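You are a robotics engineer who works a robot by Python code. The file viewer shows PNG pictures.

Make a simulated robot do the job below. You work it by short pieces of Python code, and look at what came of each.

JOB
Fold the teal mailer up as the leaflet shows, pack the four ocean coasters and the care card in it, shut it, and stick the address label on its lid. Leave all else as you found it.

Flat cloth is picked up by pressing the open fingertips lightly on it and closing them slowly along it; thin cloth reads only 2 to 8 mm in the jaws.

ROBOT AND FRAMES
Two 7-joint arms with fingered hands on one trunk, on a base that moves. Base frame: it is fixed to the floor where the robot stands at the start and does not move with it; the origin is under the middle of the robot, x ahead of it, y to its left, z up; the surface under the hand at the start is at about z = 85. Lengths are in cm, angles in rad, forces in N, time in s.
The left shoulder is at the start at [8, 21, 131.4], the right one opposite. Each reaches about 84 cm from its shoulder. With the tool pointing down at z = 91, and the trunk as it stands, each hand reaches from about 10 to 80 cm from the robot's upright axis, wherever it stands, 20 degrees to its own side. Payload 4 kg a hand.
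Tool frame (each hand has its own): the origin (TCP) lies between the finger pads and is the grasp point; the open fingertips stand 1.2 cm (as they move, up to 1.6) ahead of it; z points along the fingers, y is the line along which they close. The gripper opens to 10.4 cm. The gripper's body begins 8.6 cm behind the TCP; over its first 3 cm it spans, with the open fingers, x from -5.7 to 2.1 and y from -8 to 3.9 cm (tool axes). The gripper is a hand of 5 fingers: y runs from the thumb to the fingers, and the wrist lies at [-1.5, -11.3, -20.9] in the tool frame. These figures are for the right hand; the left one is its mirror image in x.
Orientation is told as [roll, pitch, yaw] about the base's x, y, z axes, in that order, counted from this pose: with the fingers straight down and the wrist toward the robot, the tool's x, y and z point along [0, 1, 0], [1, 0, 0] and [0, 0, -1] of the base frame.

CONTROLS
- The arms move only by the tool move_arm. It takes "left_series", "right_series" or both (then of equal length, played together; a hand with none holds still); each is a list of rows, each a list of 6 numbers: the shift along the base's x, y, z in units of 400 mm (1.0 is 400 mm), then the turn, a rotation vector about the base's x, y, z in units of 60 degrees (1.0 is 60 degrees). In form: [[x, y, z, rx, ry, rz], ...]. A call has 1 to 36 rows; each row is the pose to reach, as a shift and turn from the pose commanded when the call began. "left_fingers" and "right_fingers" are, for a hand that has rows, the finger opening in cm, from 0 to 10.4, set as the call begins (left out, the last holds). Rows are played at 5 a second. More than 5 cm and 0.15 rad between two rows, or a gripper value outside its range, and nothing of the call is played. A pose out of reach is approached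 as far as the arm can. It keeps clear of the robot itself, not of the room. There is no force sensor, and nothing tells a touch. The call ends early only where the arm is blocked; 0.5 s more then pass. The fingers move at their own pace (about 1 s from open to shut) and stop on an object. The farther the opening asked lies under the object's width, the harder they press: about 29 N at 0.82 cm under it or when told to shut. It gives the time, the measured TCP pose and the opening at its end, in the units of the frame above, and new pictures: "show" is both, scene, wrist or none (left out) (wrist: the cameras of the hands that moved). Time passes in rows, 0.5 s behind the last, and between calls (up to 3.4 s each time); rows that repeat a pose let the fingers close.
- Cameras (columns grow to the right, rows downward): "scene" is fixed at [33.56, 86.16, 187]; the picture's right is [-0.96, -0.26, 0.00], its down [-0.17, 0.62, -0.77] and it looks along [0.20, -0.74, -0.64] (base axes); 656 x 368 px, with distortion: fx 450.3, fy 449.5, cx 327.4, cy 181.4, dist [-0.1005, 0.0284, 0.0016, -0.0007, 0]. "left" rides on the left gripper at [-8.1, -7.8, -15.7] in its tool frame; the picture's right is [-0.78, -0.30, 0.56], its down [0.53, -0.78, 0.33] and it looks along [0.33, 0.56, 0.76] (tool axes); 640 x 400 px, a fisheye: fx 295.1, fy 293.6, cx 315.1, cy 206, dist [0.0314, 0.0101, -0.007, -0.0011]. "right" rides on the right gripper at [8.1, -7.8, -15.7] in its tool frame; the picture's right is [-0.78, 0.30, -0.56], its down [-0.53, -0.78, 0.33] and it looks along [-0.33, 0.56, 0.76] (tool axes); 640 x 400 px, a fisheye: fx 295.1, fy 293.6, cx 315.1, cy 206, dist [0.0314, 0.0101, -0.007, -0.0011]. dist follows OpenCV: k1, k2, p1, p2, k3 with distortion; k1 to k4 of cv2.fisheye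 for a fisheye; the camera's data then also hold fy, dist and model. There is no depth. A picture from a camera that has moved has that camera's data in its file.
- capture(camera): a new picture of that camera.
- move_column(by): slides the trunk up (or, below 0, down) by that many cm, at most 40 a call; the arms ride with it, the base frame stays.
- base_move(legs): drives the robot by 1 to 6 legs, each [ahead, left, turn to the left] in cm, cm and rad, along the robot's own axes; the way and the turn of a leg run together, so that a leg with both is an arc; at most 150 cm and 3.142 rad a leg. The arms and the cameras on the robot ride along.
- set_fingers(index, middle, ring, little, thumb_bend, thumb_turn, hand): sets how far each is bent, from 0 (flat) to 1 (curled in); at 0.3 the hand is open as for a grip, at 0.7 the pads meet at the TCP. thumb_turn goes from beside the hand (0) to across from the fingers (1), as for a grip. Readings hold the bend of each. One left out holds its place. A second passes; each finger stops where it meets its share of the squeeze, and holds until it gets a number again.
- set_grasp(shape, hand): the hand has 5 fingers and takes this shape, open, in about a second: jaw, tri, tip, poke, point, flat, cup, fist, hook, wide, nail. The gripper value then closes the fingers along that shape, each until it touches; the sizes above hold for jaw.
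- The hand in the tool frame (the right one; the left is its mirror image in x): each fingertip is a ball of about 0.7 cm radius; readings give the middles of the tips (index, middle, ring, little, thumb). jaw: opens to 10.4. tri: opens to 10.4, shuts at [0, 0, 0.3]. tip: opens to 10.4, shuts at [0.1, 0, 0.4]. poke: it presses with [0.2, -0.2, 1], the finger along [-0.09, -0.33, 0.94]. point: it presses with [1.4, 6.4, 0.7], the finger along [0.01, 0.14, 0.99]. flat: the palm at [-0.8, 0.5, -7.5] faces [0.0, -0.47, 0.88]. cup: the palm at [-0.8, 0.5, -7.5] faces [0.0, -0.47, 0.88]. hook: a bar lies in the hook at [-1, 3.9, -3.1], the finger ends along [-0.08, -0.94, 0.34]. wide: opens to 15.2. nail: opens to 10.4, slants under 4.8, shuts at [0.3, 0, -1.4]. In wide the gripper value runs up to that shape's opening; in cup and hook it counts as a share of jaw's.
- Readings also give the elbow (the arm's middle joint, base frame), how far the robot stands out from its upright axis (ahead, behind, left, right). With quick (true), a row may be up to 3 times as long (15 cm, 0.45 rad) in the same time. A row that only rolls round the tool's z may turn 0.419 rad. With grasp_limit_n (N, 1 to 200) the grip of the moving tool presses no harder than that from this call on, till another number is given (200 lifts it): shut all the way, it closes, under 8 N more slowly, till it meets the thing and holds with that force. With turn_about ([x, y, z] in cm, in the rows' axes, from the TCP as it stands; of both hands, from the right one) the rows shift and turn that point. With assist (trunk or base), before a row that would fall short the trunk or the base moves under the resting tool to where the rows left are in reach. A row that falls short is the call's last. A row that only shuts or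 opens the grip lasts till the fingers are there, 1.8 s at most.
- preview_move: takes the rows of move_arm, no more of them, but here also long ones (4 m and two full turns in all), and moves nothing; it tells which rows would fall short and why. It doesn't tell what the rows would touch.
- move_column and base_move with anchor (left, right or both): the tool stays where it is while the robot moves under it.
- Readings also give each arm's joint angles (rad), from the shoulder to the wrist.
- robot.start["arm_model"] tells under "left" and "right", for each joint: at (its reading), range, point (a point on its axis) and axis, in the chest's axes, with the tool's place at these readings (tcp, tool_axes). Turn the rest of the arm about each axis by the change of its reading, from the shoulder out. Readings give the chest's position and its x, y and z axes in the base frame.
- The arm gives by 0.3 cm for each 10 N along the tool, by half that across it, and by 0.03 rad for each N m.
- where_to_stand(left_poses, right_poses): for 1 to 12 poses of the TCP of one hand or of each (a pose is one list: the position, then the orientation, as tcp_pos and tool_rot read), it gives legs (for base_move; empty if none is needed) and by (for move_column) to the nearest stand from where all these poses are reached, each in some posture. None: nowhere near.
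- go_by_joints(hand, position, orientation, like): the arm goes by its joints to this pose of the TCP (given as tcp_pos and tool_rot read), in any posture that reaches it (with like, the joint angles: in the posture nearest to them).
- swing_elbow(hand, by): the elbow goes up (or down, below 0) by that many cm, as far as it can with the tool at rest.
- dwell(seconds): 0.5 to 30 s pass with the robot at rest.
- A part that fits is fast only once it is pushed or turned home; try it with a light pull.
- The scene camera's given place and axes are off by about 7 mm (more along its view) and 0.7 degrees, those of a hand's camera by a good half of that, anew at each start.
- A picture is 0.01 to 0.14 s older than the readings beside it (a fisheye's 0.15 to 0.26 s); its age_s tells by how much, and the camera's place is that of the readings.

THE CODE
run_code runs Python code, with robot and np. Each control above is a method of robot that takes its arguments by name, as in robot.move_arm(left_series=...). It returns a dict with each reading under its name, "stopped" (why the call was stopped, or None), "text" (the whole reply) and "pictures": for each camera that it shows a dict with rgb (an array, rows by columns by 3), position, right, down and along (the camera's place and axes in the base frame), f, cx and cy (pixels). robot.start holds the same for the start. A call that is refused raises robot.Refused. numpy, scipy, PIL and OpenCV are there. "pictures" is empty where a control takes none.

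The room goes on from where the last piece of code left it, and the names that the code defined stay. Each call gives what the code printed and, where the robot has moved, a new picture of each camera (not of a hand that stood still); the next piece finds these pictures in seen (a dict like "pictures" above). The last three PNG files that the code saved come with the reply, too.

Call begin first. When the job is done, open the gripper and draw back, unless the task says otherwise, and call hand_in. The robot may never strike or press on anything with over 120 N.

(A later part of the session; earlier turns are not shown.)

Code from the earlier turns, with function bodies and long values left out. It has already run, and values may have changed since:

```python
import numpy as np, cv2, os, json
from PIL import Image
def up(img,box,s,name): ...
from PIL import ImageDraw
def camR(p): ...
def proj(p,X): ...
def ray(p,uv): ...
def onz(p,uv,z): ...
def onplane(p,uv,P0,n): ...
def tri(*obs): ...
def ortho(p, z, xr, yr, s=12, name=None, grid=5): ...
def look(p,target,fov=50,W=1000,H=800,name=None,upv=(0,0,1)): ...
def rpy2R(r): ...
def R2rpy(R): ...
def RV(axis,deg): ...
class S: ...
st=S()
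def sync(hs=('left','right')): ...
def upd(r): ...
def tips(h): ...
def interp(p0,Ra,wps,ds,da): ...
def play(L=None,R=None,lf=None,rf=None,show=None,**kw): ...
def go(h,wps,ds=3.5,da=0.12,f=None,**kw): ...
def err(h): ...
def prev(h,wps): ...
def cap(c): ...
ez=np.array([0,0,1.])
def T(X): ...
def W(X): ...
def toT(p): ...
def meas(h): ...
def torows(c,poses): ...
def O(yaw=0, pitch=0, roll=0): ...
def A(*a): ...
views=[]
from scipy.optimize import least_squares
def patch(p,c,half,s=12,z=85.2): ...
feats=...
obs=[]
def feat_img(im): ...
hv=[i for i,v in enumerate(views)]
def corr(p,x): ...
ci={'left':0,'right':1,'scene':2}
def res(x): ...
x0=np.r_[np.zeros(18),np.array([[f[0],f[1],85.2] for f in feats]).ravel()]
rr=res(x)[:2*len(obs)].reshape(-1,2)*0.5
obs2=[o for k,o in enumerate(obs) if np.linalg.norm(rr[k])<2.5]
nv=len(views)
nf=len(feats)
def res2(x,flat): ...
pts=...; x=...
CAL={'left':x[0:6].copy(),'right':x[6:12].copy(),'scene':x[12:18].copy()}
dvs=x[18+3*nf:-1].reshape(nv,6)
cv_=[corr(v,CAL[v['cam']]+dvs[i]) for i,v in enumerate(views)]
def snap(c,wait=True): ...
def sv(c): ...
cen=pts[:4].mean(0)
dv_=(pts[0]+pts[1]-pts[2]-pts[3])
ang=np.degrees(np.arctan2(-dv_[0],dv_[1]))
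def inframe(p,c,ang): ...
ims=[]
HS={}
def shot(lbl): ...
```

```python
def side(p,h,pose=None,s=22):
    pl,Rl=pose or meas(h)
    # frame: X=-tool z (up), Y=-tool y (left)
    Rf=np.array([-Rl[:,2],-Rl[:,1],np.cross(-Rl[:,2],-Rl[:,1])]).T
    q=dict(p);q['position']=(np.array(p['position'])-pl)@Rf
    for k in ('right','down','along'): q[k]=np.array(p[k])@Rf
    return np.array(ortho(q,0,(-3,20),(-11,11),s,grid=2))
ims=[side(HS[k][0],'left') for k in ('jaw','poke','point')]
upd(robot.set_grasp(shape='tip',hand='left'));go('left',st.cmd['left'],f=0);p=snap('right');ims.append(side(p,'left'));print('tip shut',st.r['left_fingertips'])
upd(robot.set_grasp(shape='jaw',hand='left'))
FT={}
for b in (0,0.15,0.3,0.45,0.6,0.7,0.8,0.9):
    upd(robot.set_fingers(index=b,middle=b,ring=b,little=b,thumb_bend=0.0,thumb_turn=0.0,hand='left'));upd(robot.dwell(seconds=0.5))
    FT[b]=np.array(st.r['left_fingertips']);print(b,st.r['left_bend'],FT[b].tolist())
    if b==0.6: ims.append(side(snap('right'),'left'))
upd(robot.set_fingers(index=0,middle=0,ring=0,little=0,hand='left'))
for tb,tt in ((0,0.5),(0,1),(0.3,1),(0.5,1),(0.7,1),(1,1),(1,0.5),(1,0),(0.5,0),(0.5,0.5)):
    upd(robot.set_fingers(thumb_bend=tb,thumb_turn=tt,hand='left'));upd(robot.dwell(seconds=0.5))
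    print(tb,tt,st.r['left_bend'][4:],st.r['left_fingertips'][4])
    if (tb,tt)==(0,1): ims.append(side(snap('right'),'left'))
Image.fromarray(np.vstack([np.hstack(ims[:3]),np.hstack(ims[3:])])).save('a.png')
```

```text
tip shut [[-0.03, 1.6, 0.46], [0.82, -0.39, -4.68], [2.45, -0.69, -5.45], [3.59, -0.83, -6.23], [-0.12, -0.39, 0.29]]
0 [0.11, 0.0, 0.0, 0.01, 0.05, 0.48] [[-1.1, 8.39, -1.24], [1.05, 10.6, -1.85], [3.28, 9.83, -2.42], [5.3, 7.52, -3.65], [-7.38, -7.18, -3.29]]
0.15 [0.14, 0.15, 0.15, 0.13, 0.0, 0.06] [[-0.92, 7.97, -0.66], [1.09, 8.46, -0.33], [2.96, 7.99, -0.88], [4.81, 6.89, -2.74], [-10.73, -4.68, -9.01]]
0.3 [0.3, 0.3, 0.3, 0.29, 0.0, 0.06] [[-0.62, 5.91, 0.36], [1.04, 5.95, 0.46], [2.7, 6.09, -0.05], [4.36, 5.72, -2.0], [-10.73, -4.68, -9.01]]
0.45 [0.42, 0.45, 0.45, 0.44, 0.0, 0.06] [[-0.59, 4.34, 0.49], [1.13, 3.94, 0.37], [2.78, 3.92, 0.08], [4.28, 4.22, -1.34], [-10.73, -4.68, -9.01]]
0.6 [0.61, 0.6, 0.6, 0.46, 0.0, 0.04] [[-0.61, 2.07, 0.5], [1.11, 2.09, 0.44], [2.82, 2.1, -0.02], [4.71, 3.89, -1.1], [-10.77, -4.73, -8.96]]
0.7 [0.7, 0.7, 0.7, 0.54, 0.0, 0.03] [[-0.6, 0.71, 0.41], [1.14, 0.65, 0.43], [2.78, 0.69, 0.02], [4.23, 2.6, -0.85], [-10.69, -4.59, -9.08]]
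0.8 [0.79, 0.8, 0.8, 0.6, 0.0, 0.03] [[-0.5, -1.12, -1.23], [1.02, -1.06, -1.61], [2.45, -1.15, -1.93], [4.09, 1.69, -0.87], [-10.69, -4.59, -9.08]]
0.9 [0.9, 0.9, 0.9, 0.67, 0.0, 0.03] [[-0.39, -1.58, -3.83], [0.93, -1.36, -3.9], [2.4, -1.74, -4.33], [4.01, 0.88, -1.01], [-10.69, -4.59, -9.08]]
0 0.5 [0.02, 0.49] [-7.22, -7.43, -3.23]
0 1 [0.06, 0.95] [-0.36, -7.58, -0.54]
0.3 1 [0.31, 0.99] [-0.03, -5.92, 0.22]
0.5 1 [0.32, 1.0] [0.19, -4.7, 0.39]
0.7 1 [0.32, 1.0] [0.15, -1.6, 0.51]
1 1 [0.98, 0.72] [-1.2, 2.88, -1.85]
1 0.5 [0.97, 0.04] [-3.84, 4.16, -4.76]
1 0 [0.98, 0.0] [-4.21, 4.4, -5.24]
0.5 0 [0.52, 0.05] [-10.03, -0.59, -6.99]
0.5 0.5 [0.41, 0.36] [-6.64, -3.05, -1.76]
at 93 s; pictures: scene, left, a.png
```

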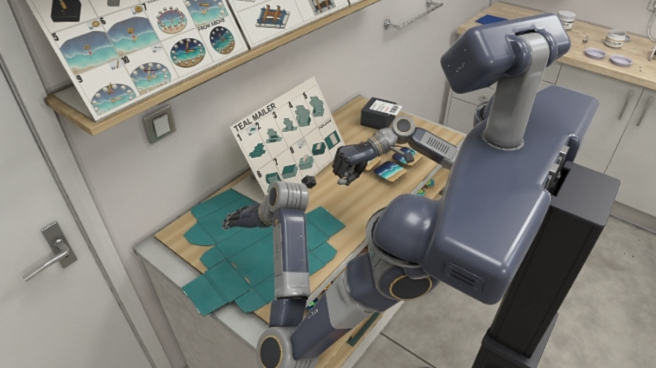

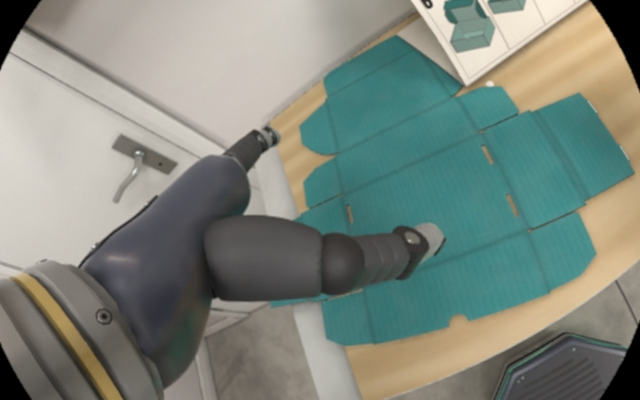

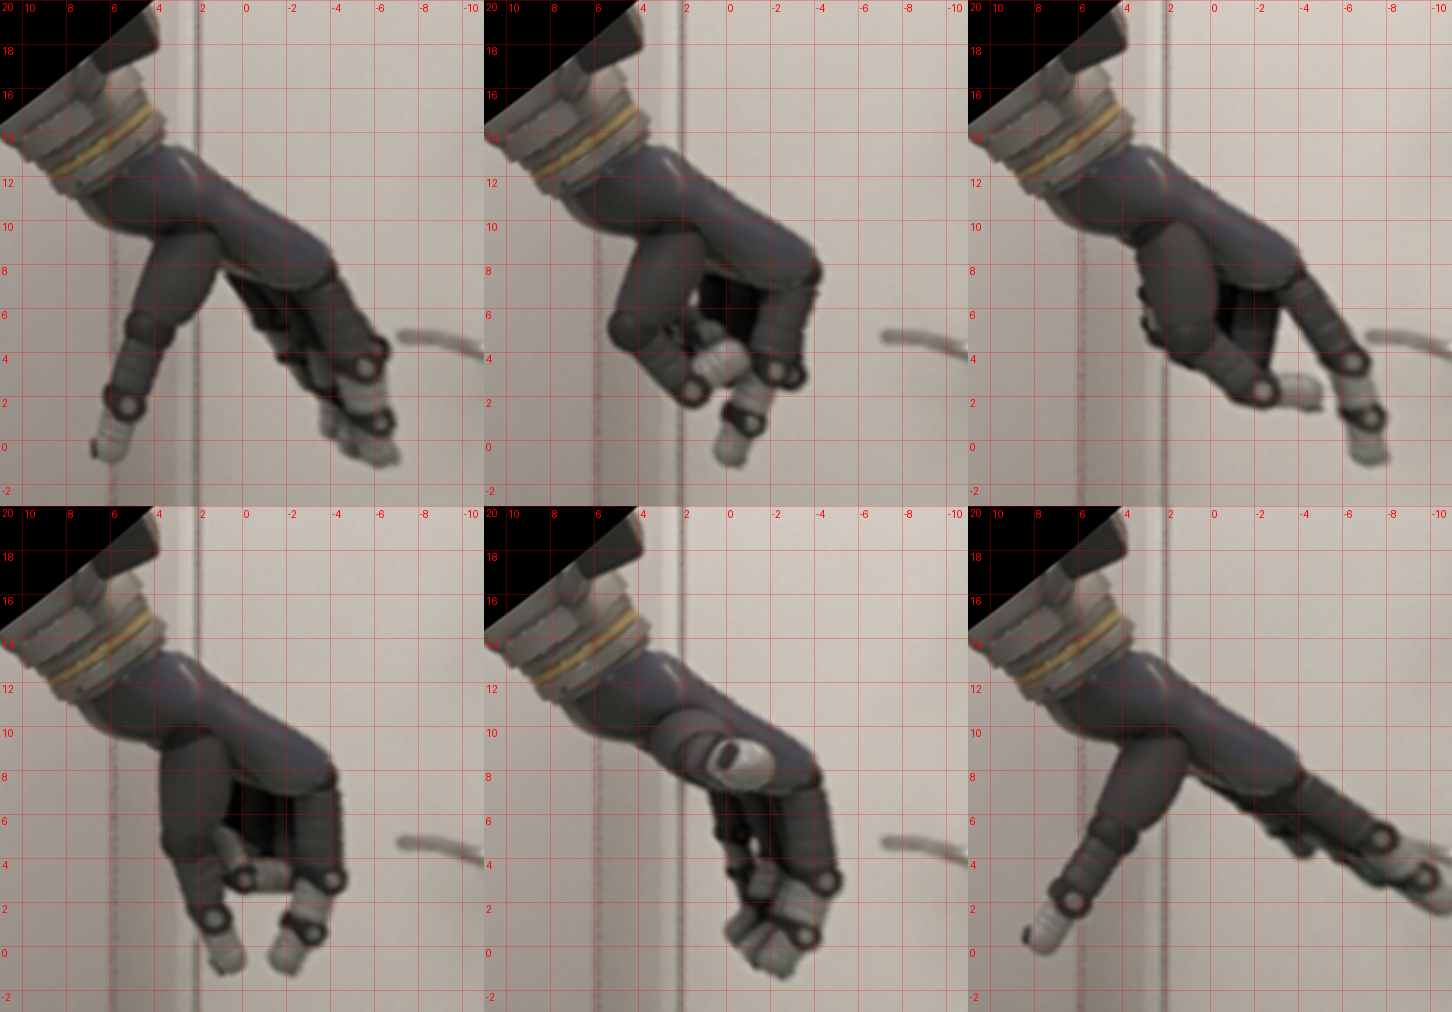

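```python
ZS=86.13
def Hm(R=np.eye(3),t=(0,0,0)):
    M=np.eye(4);M[:3,:3]=R;M[:3,3]=t;return M
def hinge(M,t,dirv,deg):
    # child frame: x outward (dirv in the parent), z inside face normal; folds up by deg
    d=A(*dirv,0);R=np.array([d,np.cross(ez,d),ez]).T
    return M@Hm(R,(*t,0))@Hm(RV((0,1,0),-deg))
def rect(l,w,w2=None):
    w2=w2 or w;return [(0,-w),(l,-w2),(l,w2),(0,w)]
box=dict(u=64.8,v=33.39,yaw=-11.73,z=ZS,F=0,K=0,FL=0,FR=0,KL=0,KR=0,L=0,L1=0,L2=0,R=0,R1=0,R2=0,D=0,WL=0,WR=0,U=0)
def panels(b):
    M=Hm(RV((0,0,1),b['yaw']),(b['u'],b['v'],b['z']));Pn={}
    Pn['base']=(M,[(-6.7,-10.4),(6.7,-10.4),(6.7,10.4),(-6.7,10.4)])
    F=hinge(M,(-6.7,0),(-1,0),b['F']);Pn['F']=(F,[(0,-10.05),(7.15,-10.05),(7.15,-1.15),(6.1,-.6),(6.1,.6),(7.15,1.15),(7.15,10.05),(0,10.05)])
    K=hinge(M,(6.7,0),(1,0),b['K']);Pn['K']=(K,rect(7.2,10.05))
    def ear(sg): return [(0,sg*.35),(6.0,sg*.35),(6.35,sg*.8),(6.35,sg*5.4),(3.8,sg*6.7),(0,sg*6.9)]
    Pn['FL']=(hinge(F,(0,-10.05),(0,-1),b['FL']),ear(1));Pn['FR']=(hinge(F,(0,10.05),(0,1),b['FR']),ear(-1))
    Pn['KL']=(hinge(K,(0,10.05),(0,1),b['KL']),ear(-1));Pn['KR']=(hinge(K,(0,-10.05),(0,-1),b['KR']),ear(1))
    for s,sg in (('L',1),('R',-1)):
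        S0=hinge(M,(0,sg*10.4),(0,sg),b[s]);Pn[s]=(S0,rect(7.2,6.85))
        S1=hinge(S0,(7.2,0),(1,0),b[s+'1']);Pn[s+'1']=(S1,rect(.65,6.45))
        S2=hinge(S1,(.65,0),(1,0),b[s+'2']);Pn[s+'2']=(S2,[(0,-6.45),(7,-6.15),(7,-4.65),(7.35,-4.65),(7.35,-2.45),(7,-2.45),(7,2.45),(7.35,2.45),(7.35,4.65),(7,4.65),(7,6.15),(0,6.45)])
    D=hinge(K,(7.2,0),(1,0),b['D']);Pn['D']=(D,rect(13.1,9.25))
    def wing(sg): return [(0,sg*.15),(1.5,sg*.5),(3.2,sg*1.6),(4.9,sg*3.5),(6.35,sg*5.7),(6.35,sg*10.3),(0,sg*12.3)]
    Pn['WL']=(hinge(D,(0,9.25),(0,1),b['WL']),wing(-1));Pn['WR']=(hinge(D,(0,-9.25),(0,-1),b['WR']),wing(1))
    Pn['U']=(hinge(D,(13.1,0),(1,0),b['U']),[(0,-8.85),(4.6,-8.85),(5.9,-8.3),(6.4,-7),(6.4,7),(5.9,8.3),(4.6,8.85),(0,8.85)])
    return Pn
def pp(M,x,y,z=0): return (M@A(x,y,z,1))[:3]
def overlay(p,b,name=None,s=2,only=None,pts=None,crop=None):
    im=cv2.resize(np.ascontiguousarray(p['rgb']),None,fx=s,fy=s,interpolation=cv2.INTER_CUBIC)
    for k,(M,poly) in panels(b).items():
        if only is not None and k not in only: continue
        V=np.array([pp(M,*q) for q in poly+poly[:1]])
        V=np.concatenate([np.linspace(V[i],V[i+1],8) for i in range(len(V)-1)])
        uv=(proj(p,V)+.5)*s-.5
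        if np.abs(uv).max()<5000: cv2.polylines(im,[np.round(uv*16).astype(np.int32)],False,(255,60,60),1,cv2.LINE_AA,4)
    for q in (pts if pts is not None else []):
        uv=(proj(p,q)+.5)*s-.5;cv2.circle(im,(int(uv[0]),int(uv[1])),3,(255,255,0),-1)
    if crop: im=im[crop[1]*s:crop[3]*s,crop[0]*s:crop[2]*s]
    if name: Image.fromarray(im).save(name)
    return im
upd(robot.set_grasp(shape='jaw',hand='left'))
go('right',(A(58,8,104),O(45,10)))
o=O(-55)
go('left',(A(64.8,33.4,90),o))
for z in (88.2,87.8,87.5,87.3,87.1,86.9):
    go('left',(A(64.8,33.4,z),o));print(z,err('left')[0],tips('left')[:,2],st.r['left_bend'])
overlay(snap('right'),box,'a.png',pts=tips('left'))
```

```text
88.2 [ 0.03  0.17 -0.17] [87.65 87.69 88.03 89.9  87.85] [0.31, 0.3, 0.3, 0.31, 0.3, 0.97]
87.8 [-0.14  0.17 -0.16] [87.25 87.29 87.63 89.5  87.47] [0.31, 0.3, 0.3, 0.31, 0.3, 0.97]
87.5 [-0.06  0.09  0.03] [87.18 87.19 87.57 89.44 87.32] [0.31, 0.3, 0.3, 0.31, 0.3, 0.97]
87.3 [-0.02  0.06  0.2 ] [87.17 87.19 87.57 89.44 87.27] [0.31, 0.3, 0.3, 0.31, 0.3, 0.97]
87.1 [0.14 0.16 0.41] [87.22 87.27 87.6  89.46 87.24] [0.31, 0.3, 0.3, 0.31, 0.3, 0.97]
86.9 [0.15 0.18 0.58] [87.24 87.24 87.62 89.48 87.21] [0.31, 0.3, 0.3, 0.31, 0.32, 0.97]
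at 102 s; pictures: scene, right, left, a.png
```

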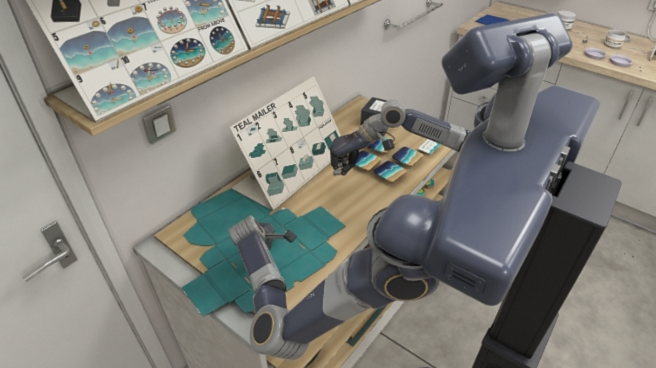

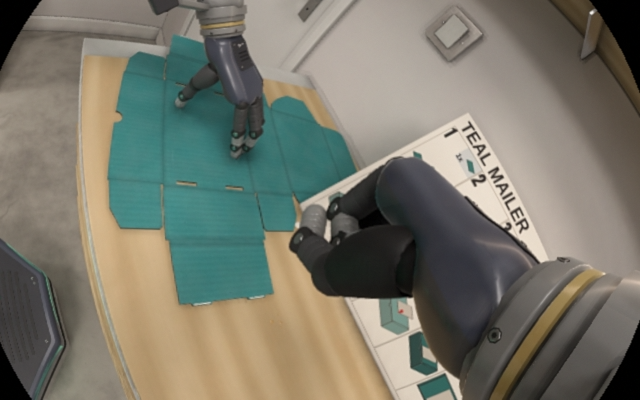

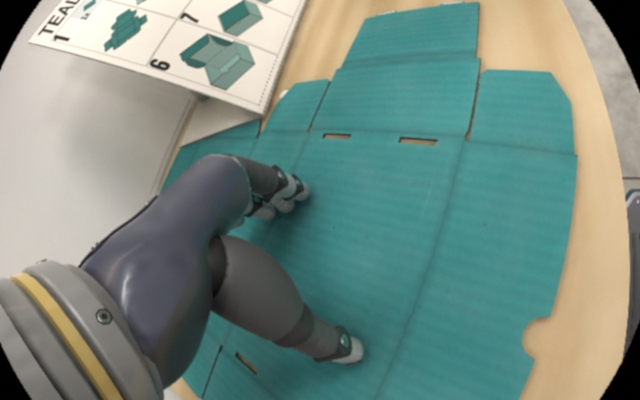

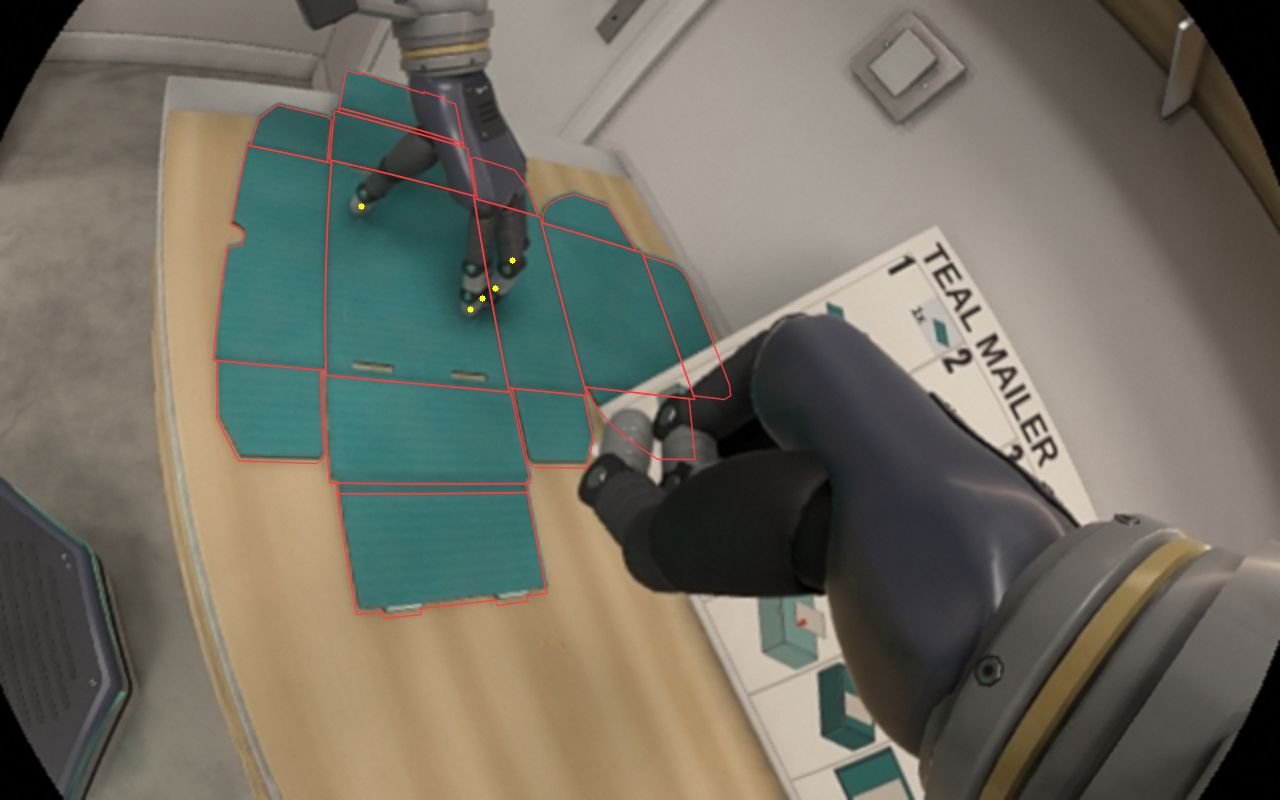

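```python
s0=snap('scene');r0=snap('right',False)
go('left',(A(64.8,33.4,87.15),o))
go('left',(A(63.8,35.2,87.15),RV((0,0,1),2)@o),ds=0.5)
print(err('left'))
box.update(u=63.8,v=35.2,yaw=-9.7)
r1=snap('right');s1=snap('scene',False)
overlay(r1,box,'a.png',pts=tips('left'))
d=np.abs(r1['rgb'].astype(int)-r0['rgb']).astype(np.uint8)*3
Image.fromarray(d).save('b.png')
```

```text
(array([0.1 , 0.03, 0.37]), array([-0.48, -0.5 , -0.16]))
at 107 s; pictures: scene, left, a.png, b.png
```

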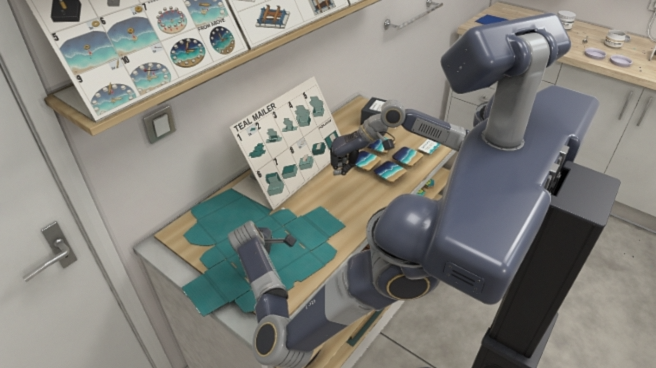

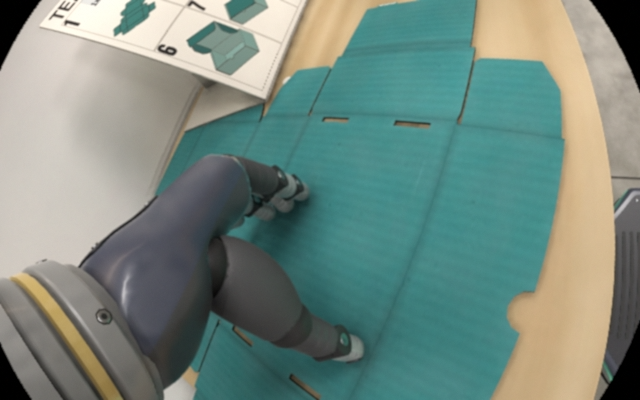

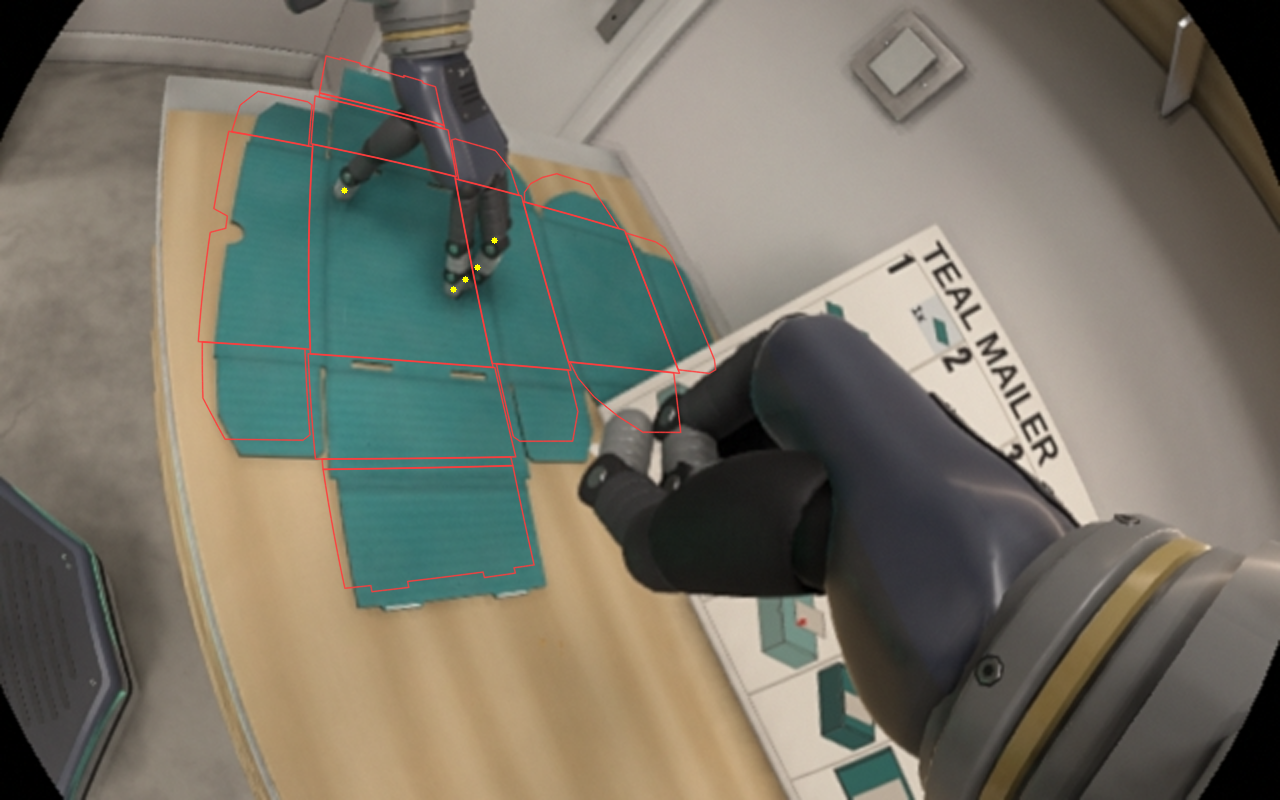

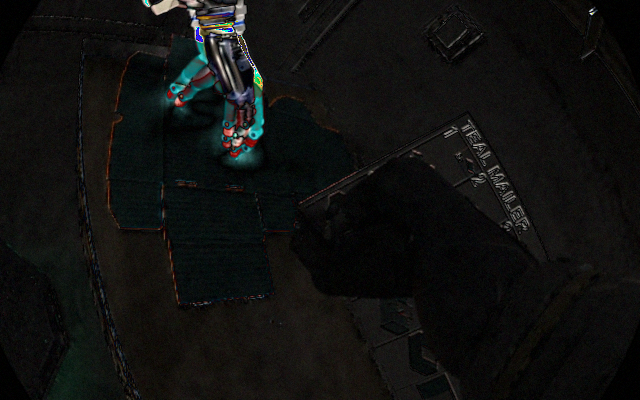

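```python
box.update(u=64.8,v=33.45,yaw=-11.7)
go('left',(A(64.8,33.4,91),O(-75)))
upd(robot.set_grasp(shape='wide',hand='left'));upd(robot.dwell(seconds=0.5))
print(st.r['left_fingertips'],st.r['left_bend'],st.r['left_gripper_width'])
```

```text
[[-0.59, 8.34, -1.42], [1.17, 8.29, -1.33], [2.65, 8.4, -1.7], [4.48, 7.65, -3.72], [-0.01, -8.44, -1.46]] [0.14, 0.16, 0.13, 0.0, 0.0, 1.0] 15.08
at 112 s; pictures: scene, left
```

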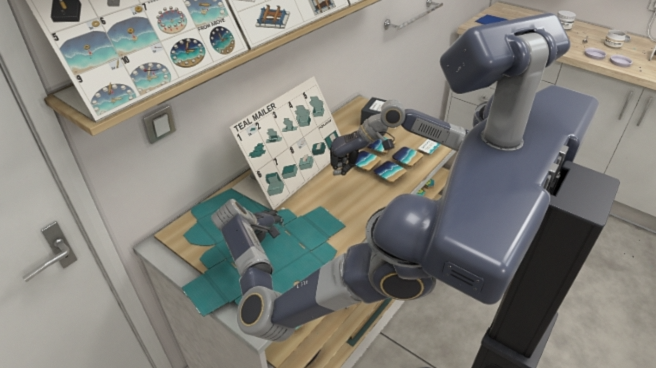

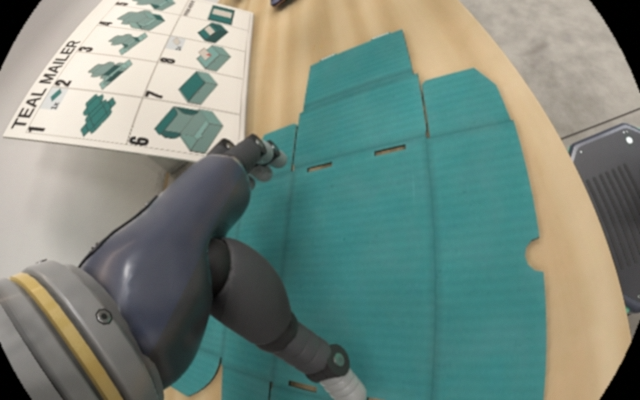

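```python
o=O(-75)
for z in (86.4,86.0,85.8,85.6,85.4):
    go('left',(A(64.8,33.4,z),o));e=err('left')[0];print(z,e,tips('left')[:,2])
    if e[2]>0.25:break
zc=z
go('left',(A(63.8,35.2,z),RV((0,0,1),2)@o),ds=0.5)
print(err('left'))
box.update(u=63.8,v=35.2,yaw=-9.7)
r1=snap('right')
overlay(r1,box,'a.png',pts=tips('left'))
d=np.clip(np.abs(r1['rgb'].astype(int)-r0['rgb'])*3,0,255).astype(np.uint8)
Image.fromarray(d).save('b.png')
```

```text
86.4 [-0.03  0.25 -0.08] [87.74 87.65 88.01 90.03 87.78]
86.0 [-0.09  0.23 -0.16] [87.26 87.17 87.53 89.54 87.3 ]
85.8 [-0.05  0.25 -0.03] [87.25 87.12 87.53 89.54 87.17]
85.6 [-0.02  0.15  0.19] [87.28 87.27 87.57 89.58 87.17]
85.4 [-0.01  0.12  0.36] [87.29 87.28 87.59 89.6  87.19]
(array([ 0.14, -0.08,  0.24]), array([-0.64, -0.25, -0.16]))
at 117 s; pictures: scene, left, a.png, b.png
```

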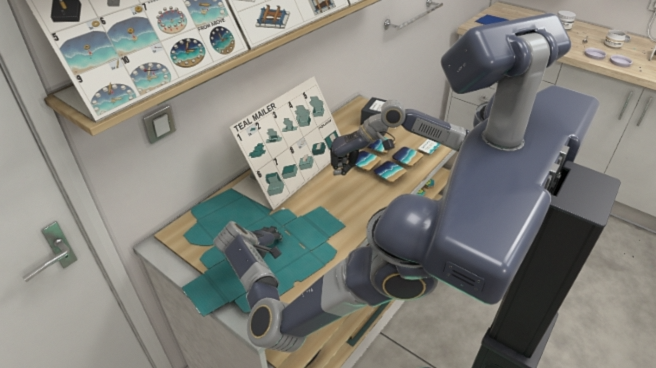

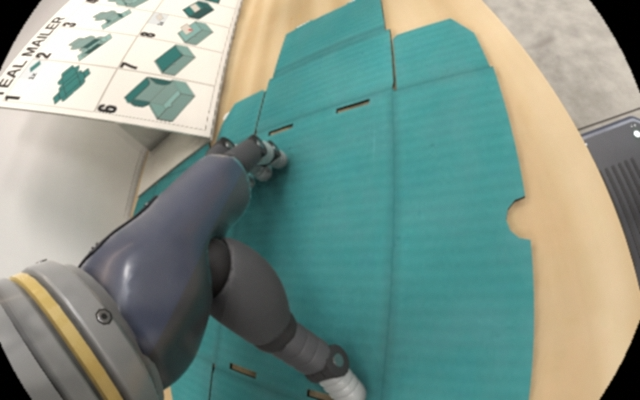

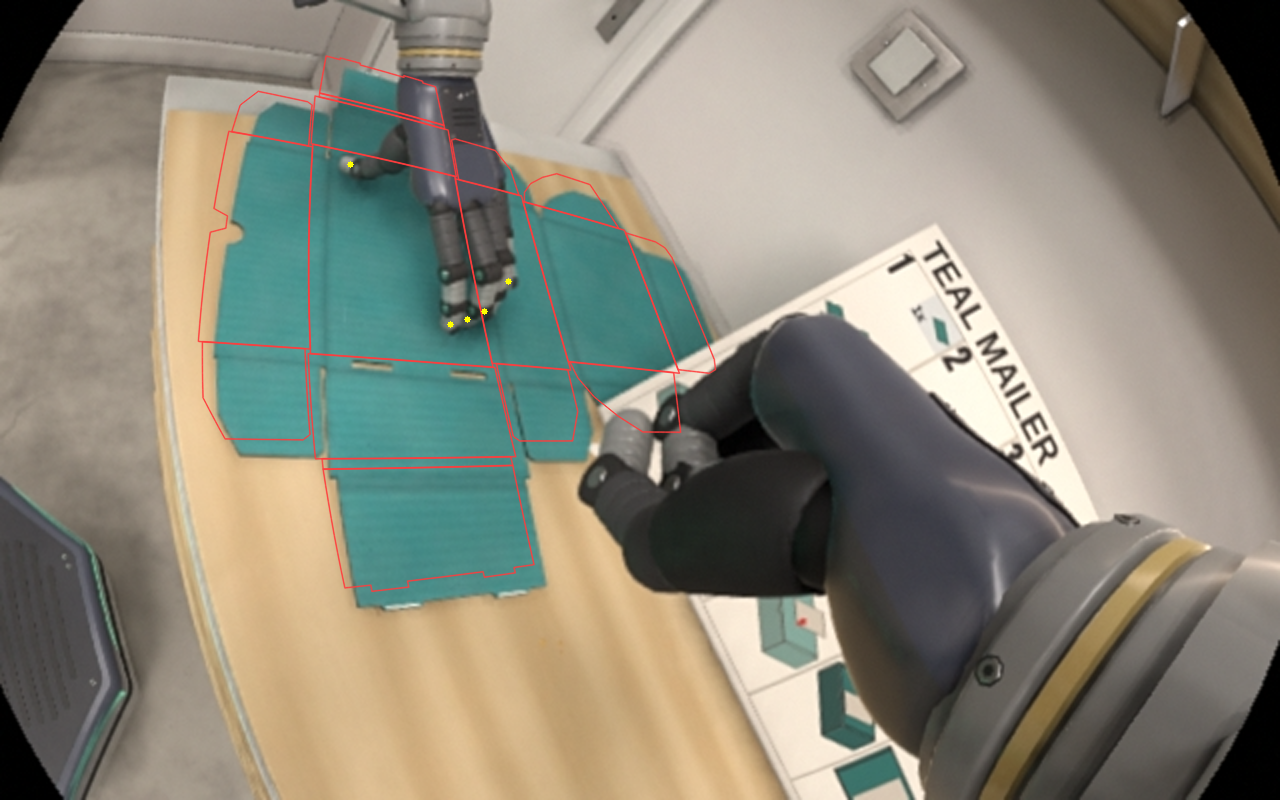

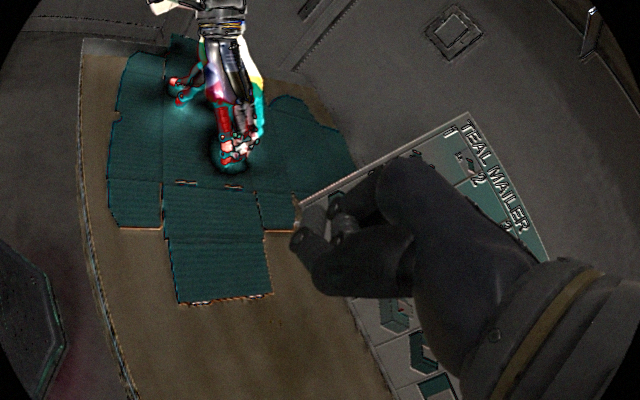

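```python
box.update(u=64.8,v=33.45,yaw=-11.7)
go('left',(A(63.8,35.2,95),o))
upd(robot.set_grasp(shape='poke',hand='left'))
go('left',(A(62,62,98),O(-10,10)));pa=snap('left')
go('left',(A(72,66,92),O(-60,35)));pb=snap('left')
Image.fromarray(np.vstack([overlay(pa,box),overlay(pb,box)])).save('a.png')
```

```text
at 126 s; pictures: scene, left, a.png
```

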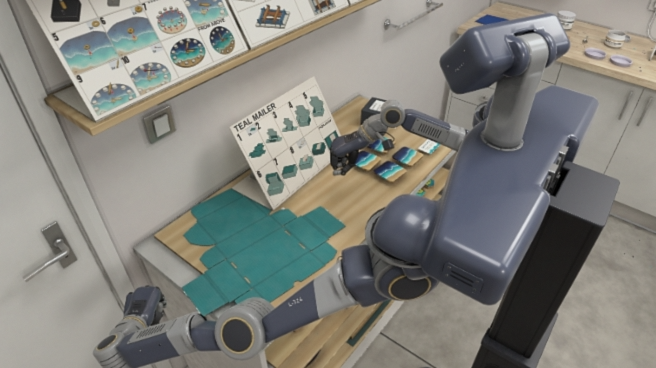

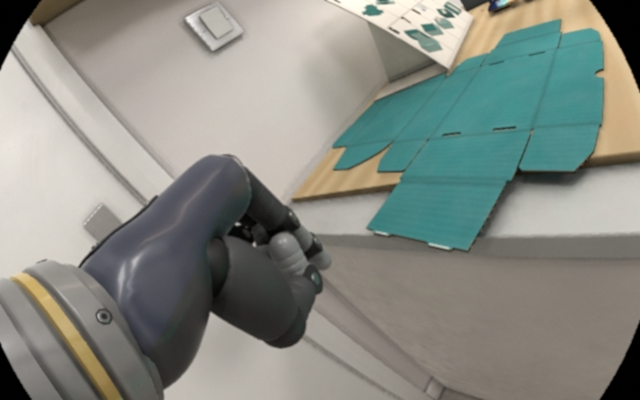

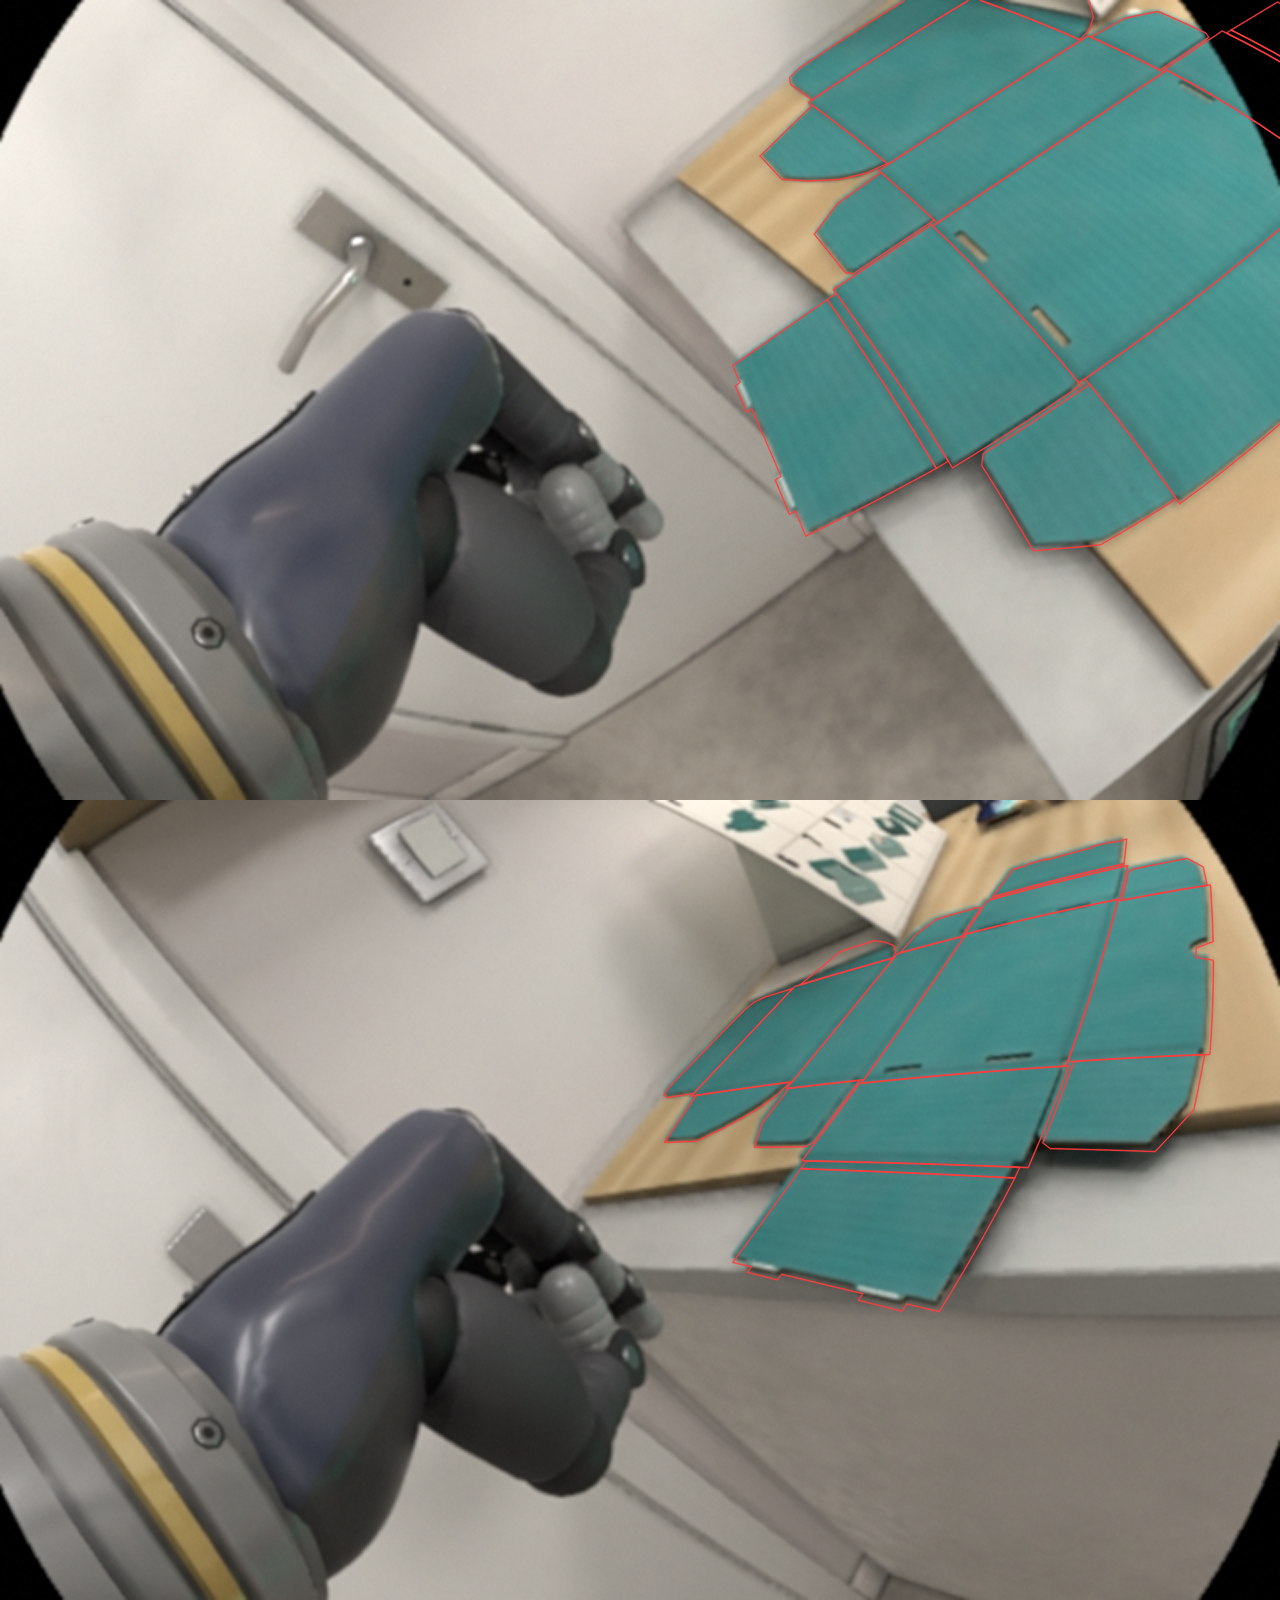

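```python
ZS=86.4;box['z']=ZS
look(pb,(86,19,87),30,1000,600,name='b.png')
def tipoff(h,i=0): return np.array(st.r[h+'_fingertips'][i],float)
def at(X,Rm,off): return (np.array(X,float)-Rm@off,Rm)
M=panels(box)['L2'][0];print(pp(M,5,6.2),pp(M,5,-6.2))
e=pp(M,5.5,-6.25);print(e)
off=tipoff('left');o=O(-10,0)
d_=RV((0,0,1),box['yaw'])@A(1,0,0)
go('left',[at(A(76,62,93),o,off),at(A(*(e+d_*2.0)[:2],90),o,off),at(A(*(e+d_*2.0)[:2],86.3),o,off)],ds=2)
r0=snap('right');l0=snap('left',False)
for k in (1.0,0.6,0.2,-0.2,-0.6):
    go('left',at(A(*(e+d_*k)[:2],86.3),o,off));print(k,err('left'),tips('left')[0],tipoff('left'))
r1=snap('right');l1=snap('left',False)
Image.fromarray(np.vstack([overlay(r1,box,pts=tips('left')[:1]),overlay(l1,box,pts=tips('left')[:1])])).save('a.png')
```

```text
[63.44 57.47 86.4 ] [75.59 54.96 86.4 ]
[75.74 55.44 86.4 ]
1.0 (array([-2.06, -0.6 ,  1.25]), array([4.89, 3.95, 9.83])) [74.67 54.67 87.53] [-0.16  0.1   0.24]
0.6 (array([-2.05, -0.57,  1.12]), array([4.9 , 4.06, 9.82])) [74.28 54.78 87.4 ] [-0.16  0.1   0.24]
0.2 (array([-2.1 , -0.59,  1.21]), array([5.01, 3.94, 9.82])) [73.85 54.85 87.49] [-0.16  0.1   0.24]
-0.2 (array([-2.1 , -0.67,  1.23]), array([4.89, 3.95, 9.83])) [73.46 54.84 87.51] [-0.16  0.1   0.24]
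-0.6 (array([-2.24, -0.71,  1.15]), array([4.89, 3.95, 9.83])) [72.92 54.89 87.43] [-0.16  0.1   0.24]
at 133 s; pictures: scene, left, b.png, a.png
```

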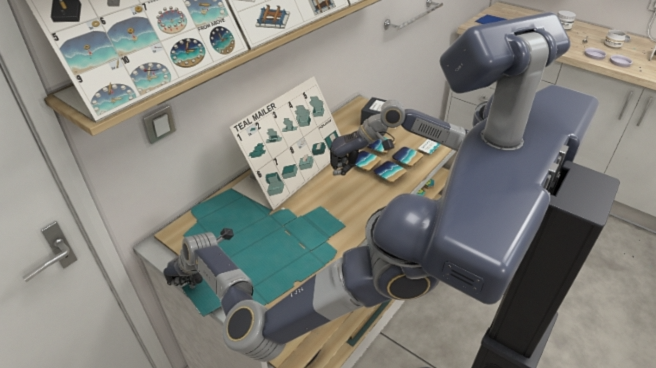

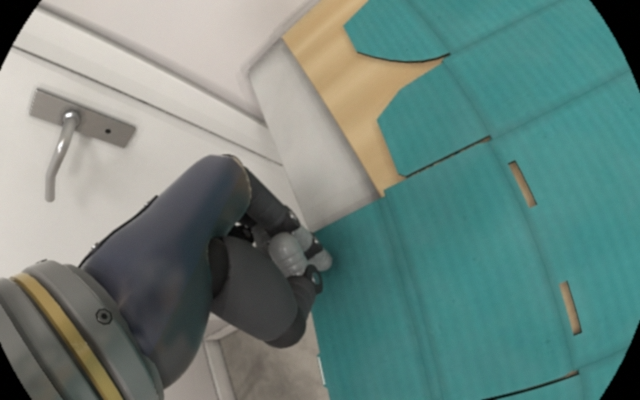

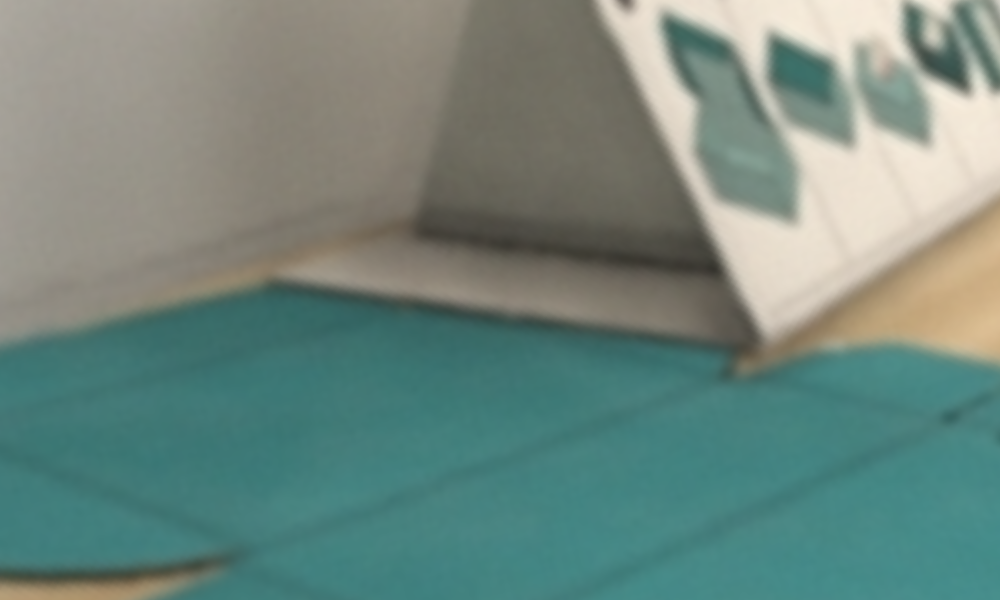

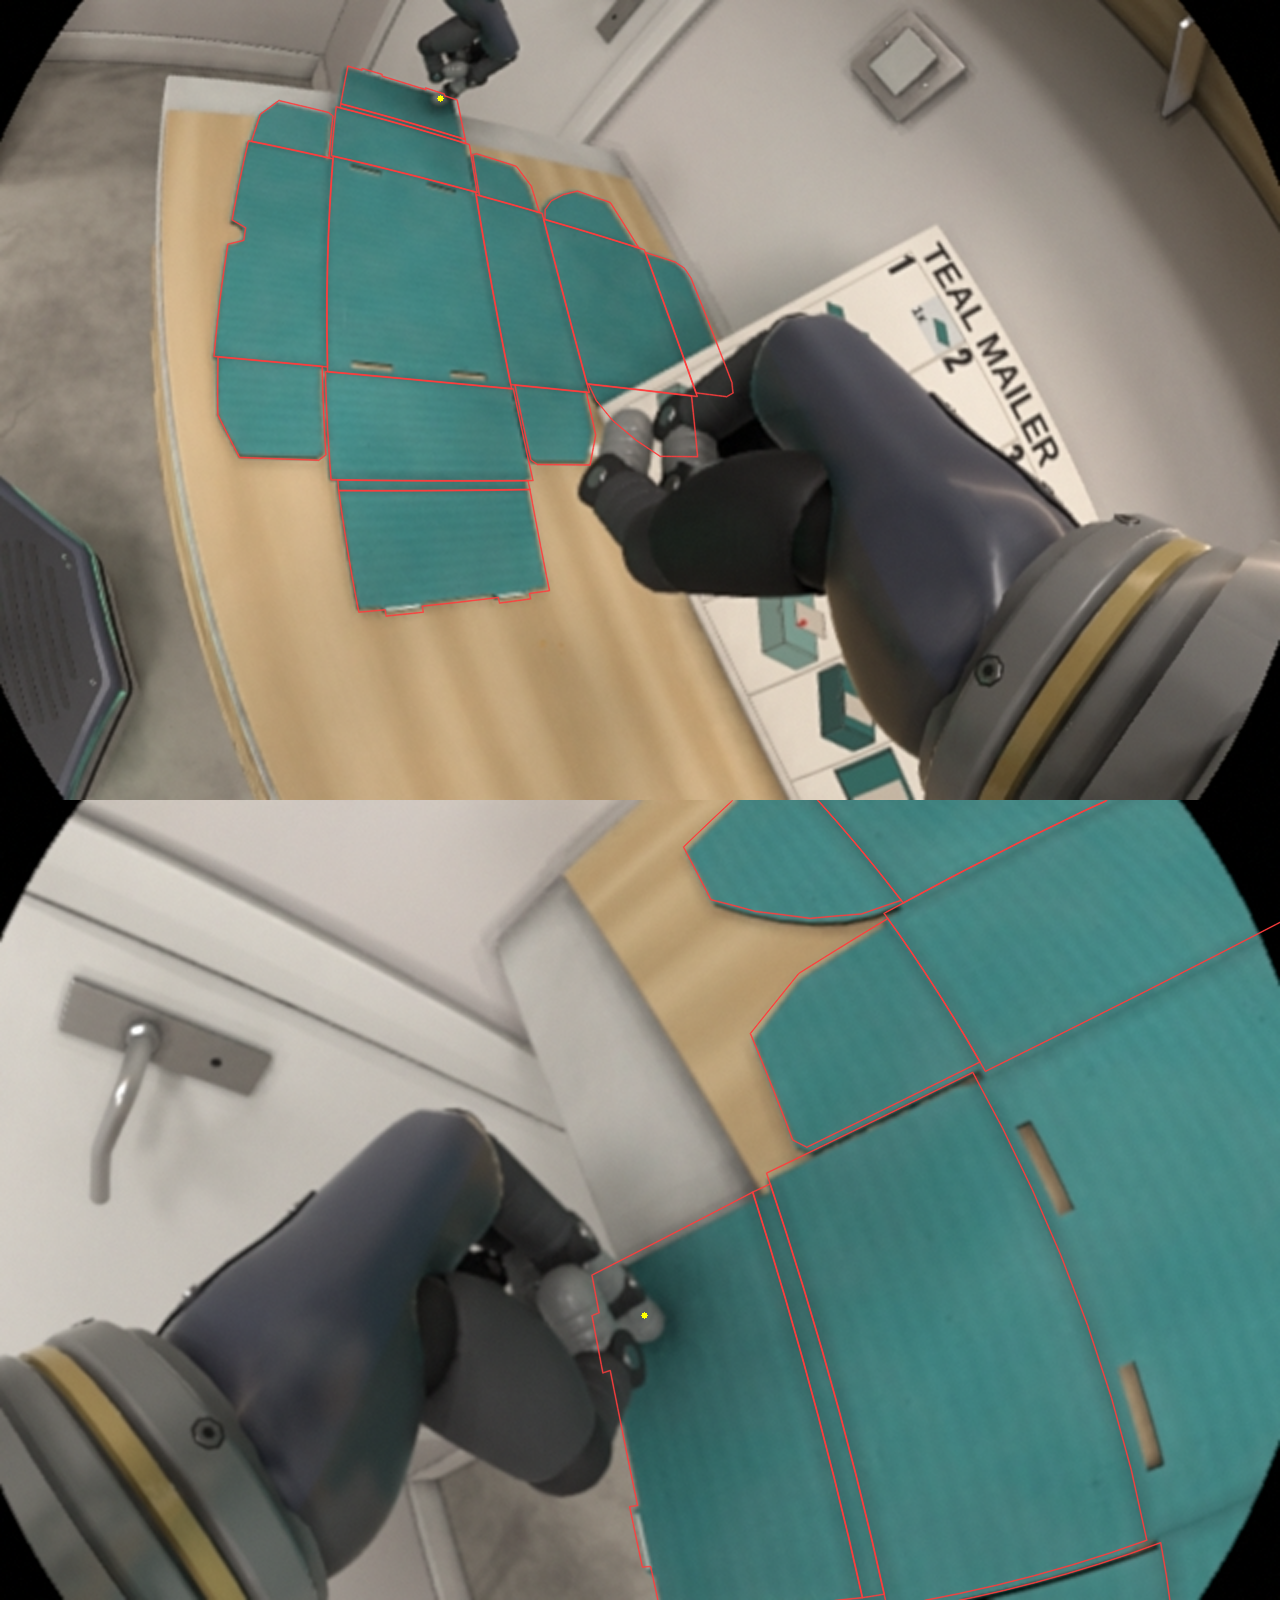

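```python
sync(['left'])
p,Rm=st.cmd['left']
r=go('left',(p+A(0,0,6),Rm));print(r['text']);print(r.keys())
print(prev('left',(A(72,66,92),O(-60,35))))
print(prev('left',(A(76,62,93),O(-10,0))))
```

```text
time_s: 134.2
left_tcp_pos: [88.67, 22.65, 93.67]
left_tool_rot: [0.081, 0.078, -0.396]
left_gripper_width: 0.02
left_shape: poke
left_bend: [0.71, 0.93, 0.95, 0.96, 1.0, 1.0]
left_fingertips: [[-0.16, 0.1, 0.24], [0.92, -0.46, -4.71], [2.45, -0.83, -5.57], [3.74, -0.79, -6.21], [-0.59, -0.28, -4.13]]
left_joint angles: [0.724, 1.091, -1.398, 1.075, 0.784, -0.976, 0.396]
left_elbow: [58.34, 47.5, 117.21]
right_tcp_pos: [56.69, -15.03, 103.78]
right_tool_rot: [-0.003, -0.177, 0.389]
right_gripper_width: 9.6
right_shape: fist
right_bend: [1.0, 1.0, 1.0, 1.0, 0.86, 0.85]
right_fingertips: [[0.6, -0.53, -5.78], [-0.99, -0.7, -5.7], [-2.49, -0.98, -6.18], [-3.72, -1.07, -6.69], [1.91, 1.85, -1.89]]
right_joint angles: [1.197, 0.895, -1.368, 1.815, 1.203, -1.1, -0.363]
right_elbow: [15.33, -24.83, 112.32]
left joints allow a turn about the tool's z of: [1.047, -1.571]
trunk travel left (down, up): [-68.8, 15.2]
robot x, y, heading: [18.09, 20.75, -0.396]
stands out: [69.2, 27.0, 47.3, 50.8]
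chest position: [18.54, 20.61, 131.33]
chest axes: [[0.924, -0.3823, -0.0025], [0.3823, 0.924, 0.0001], [0.0023, -0.001, 1.0]]
dict_keys(['stopped', 'text', 'time_s', 'left_tcp_pos', 'left_tool_rot', 'left_gripper_width', 'left_shape', 'left_bend', 'left_fingertips', 'left_joint angles', 'left_elbow', 'right_tcp_pos', 'right_tool_rot', 'right_gripper_width', 'right_shape', 'right_bend', 'right_fingertips', 'right_joint angles', 'right_elbow', "left joints allow a turn about the tool's z of", 'trunk travel left (down, up)', 'robot x, y, heading', 'stands out', 'chest position', 'chest axes', 'pictures'])
left hand would fall short: row 1 (row 1: joint 4 at its end (1 is at the shoulder); short by 2.5 cm and 0.279 rad; the last pose is in reach with the trunk moved by -25.0 cm; with assist the robot looks for a place from which the rows are in reach)
left fingertips at the last pose, as now bent (base frame): [[91.8, 32.8, 91.9], [92.5, 36.2, 95.7], [94.0, 37.2, 96.1], [95.1, 37.7, 96.7], [91.1, 35.6, 95.3]]
every row is in reach
left fingertips at the last pose, as now bent (base frame): [[94.1, 27.6, 92.8], [94.3, 28.9, 97.8], [94.8, 30.4, 98.6], [95.5, 31.4, 99.3], [93.6, 27.5, 97.2]]
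at 134 s; pictures: scene, left
```

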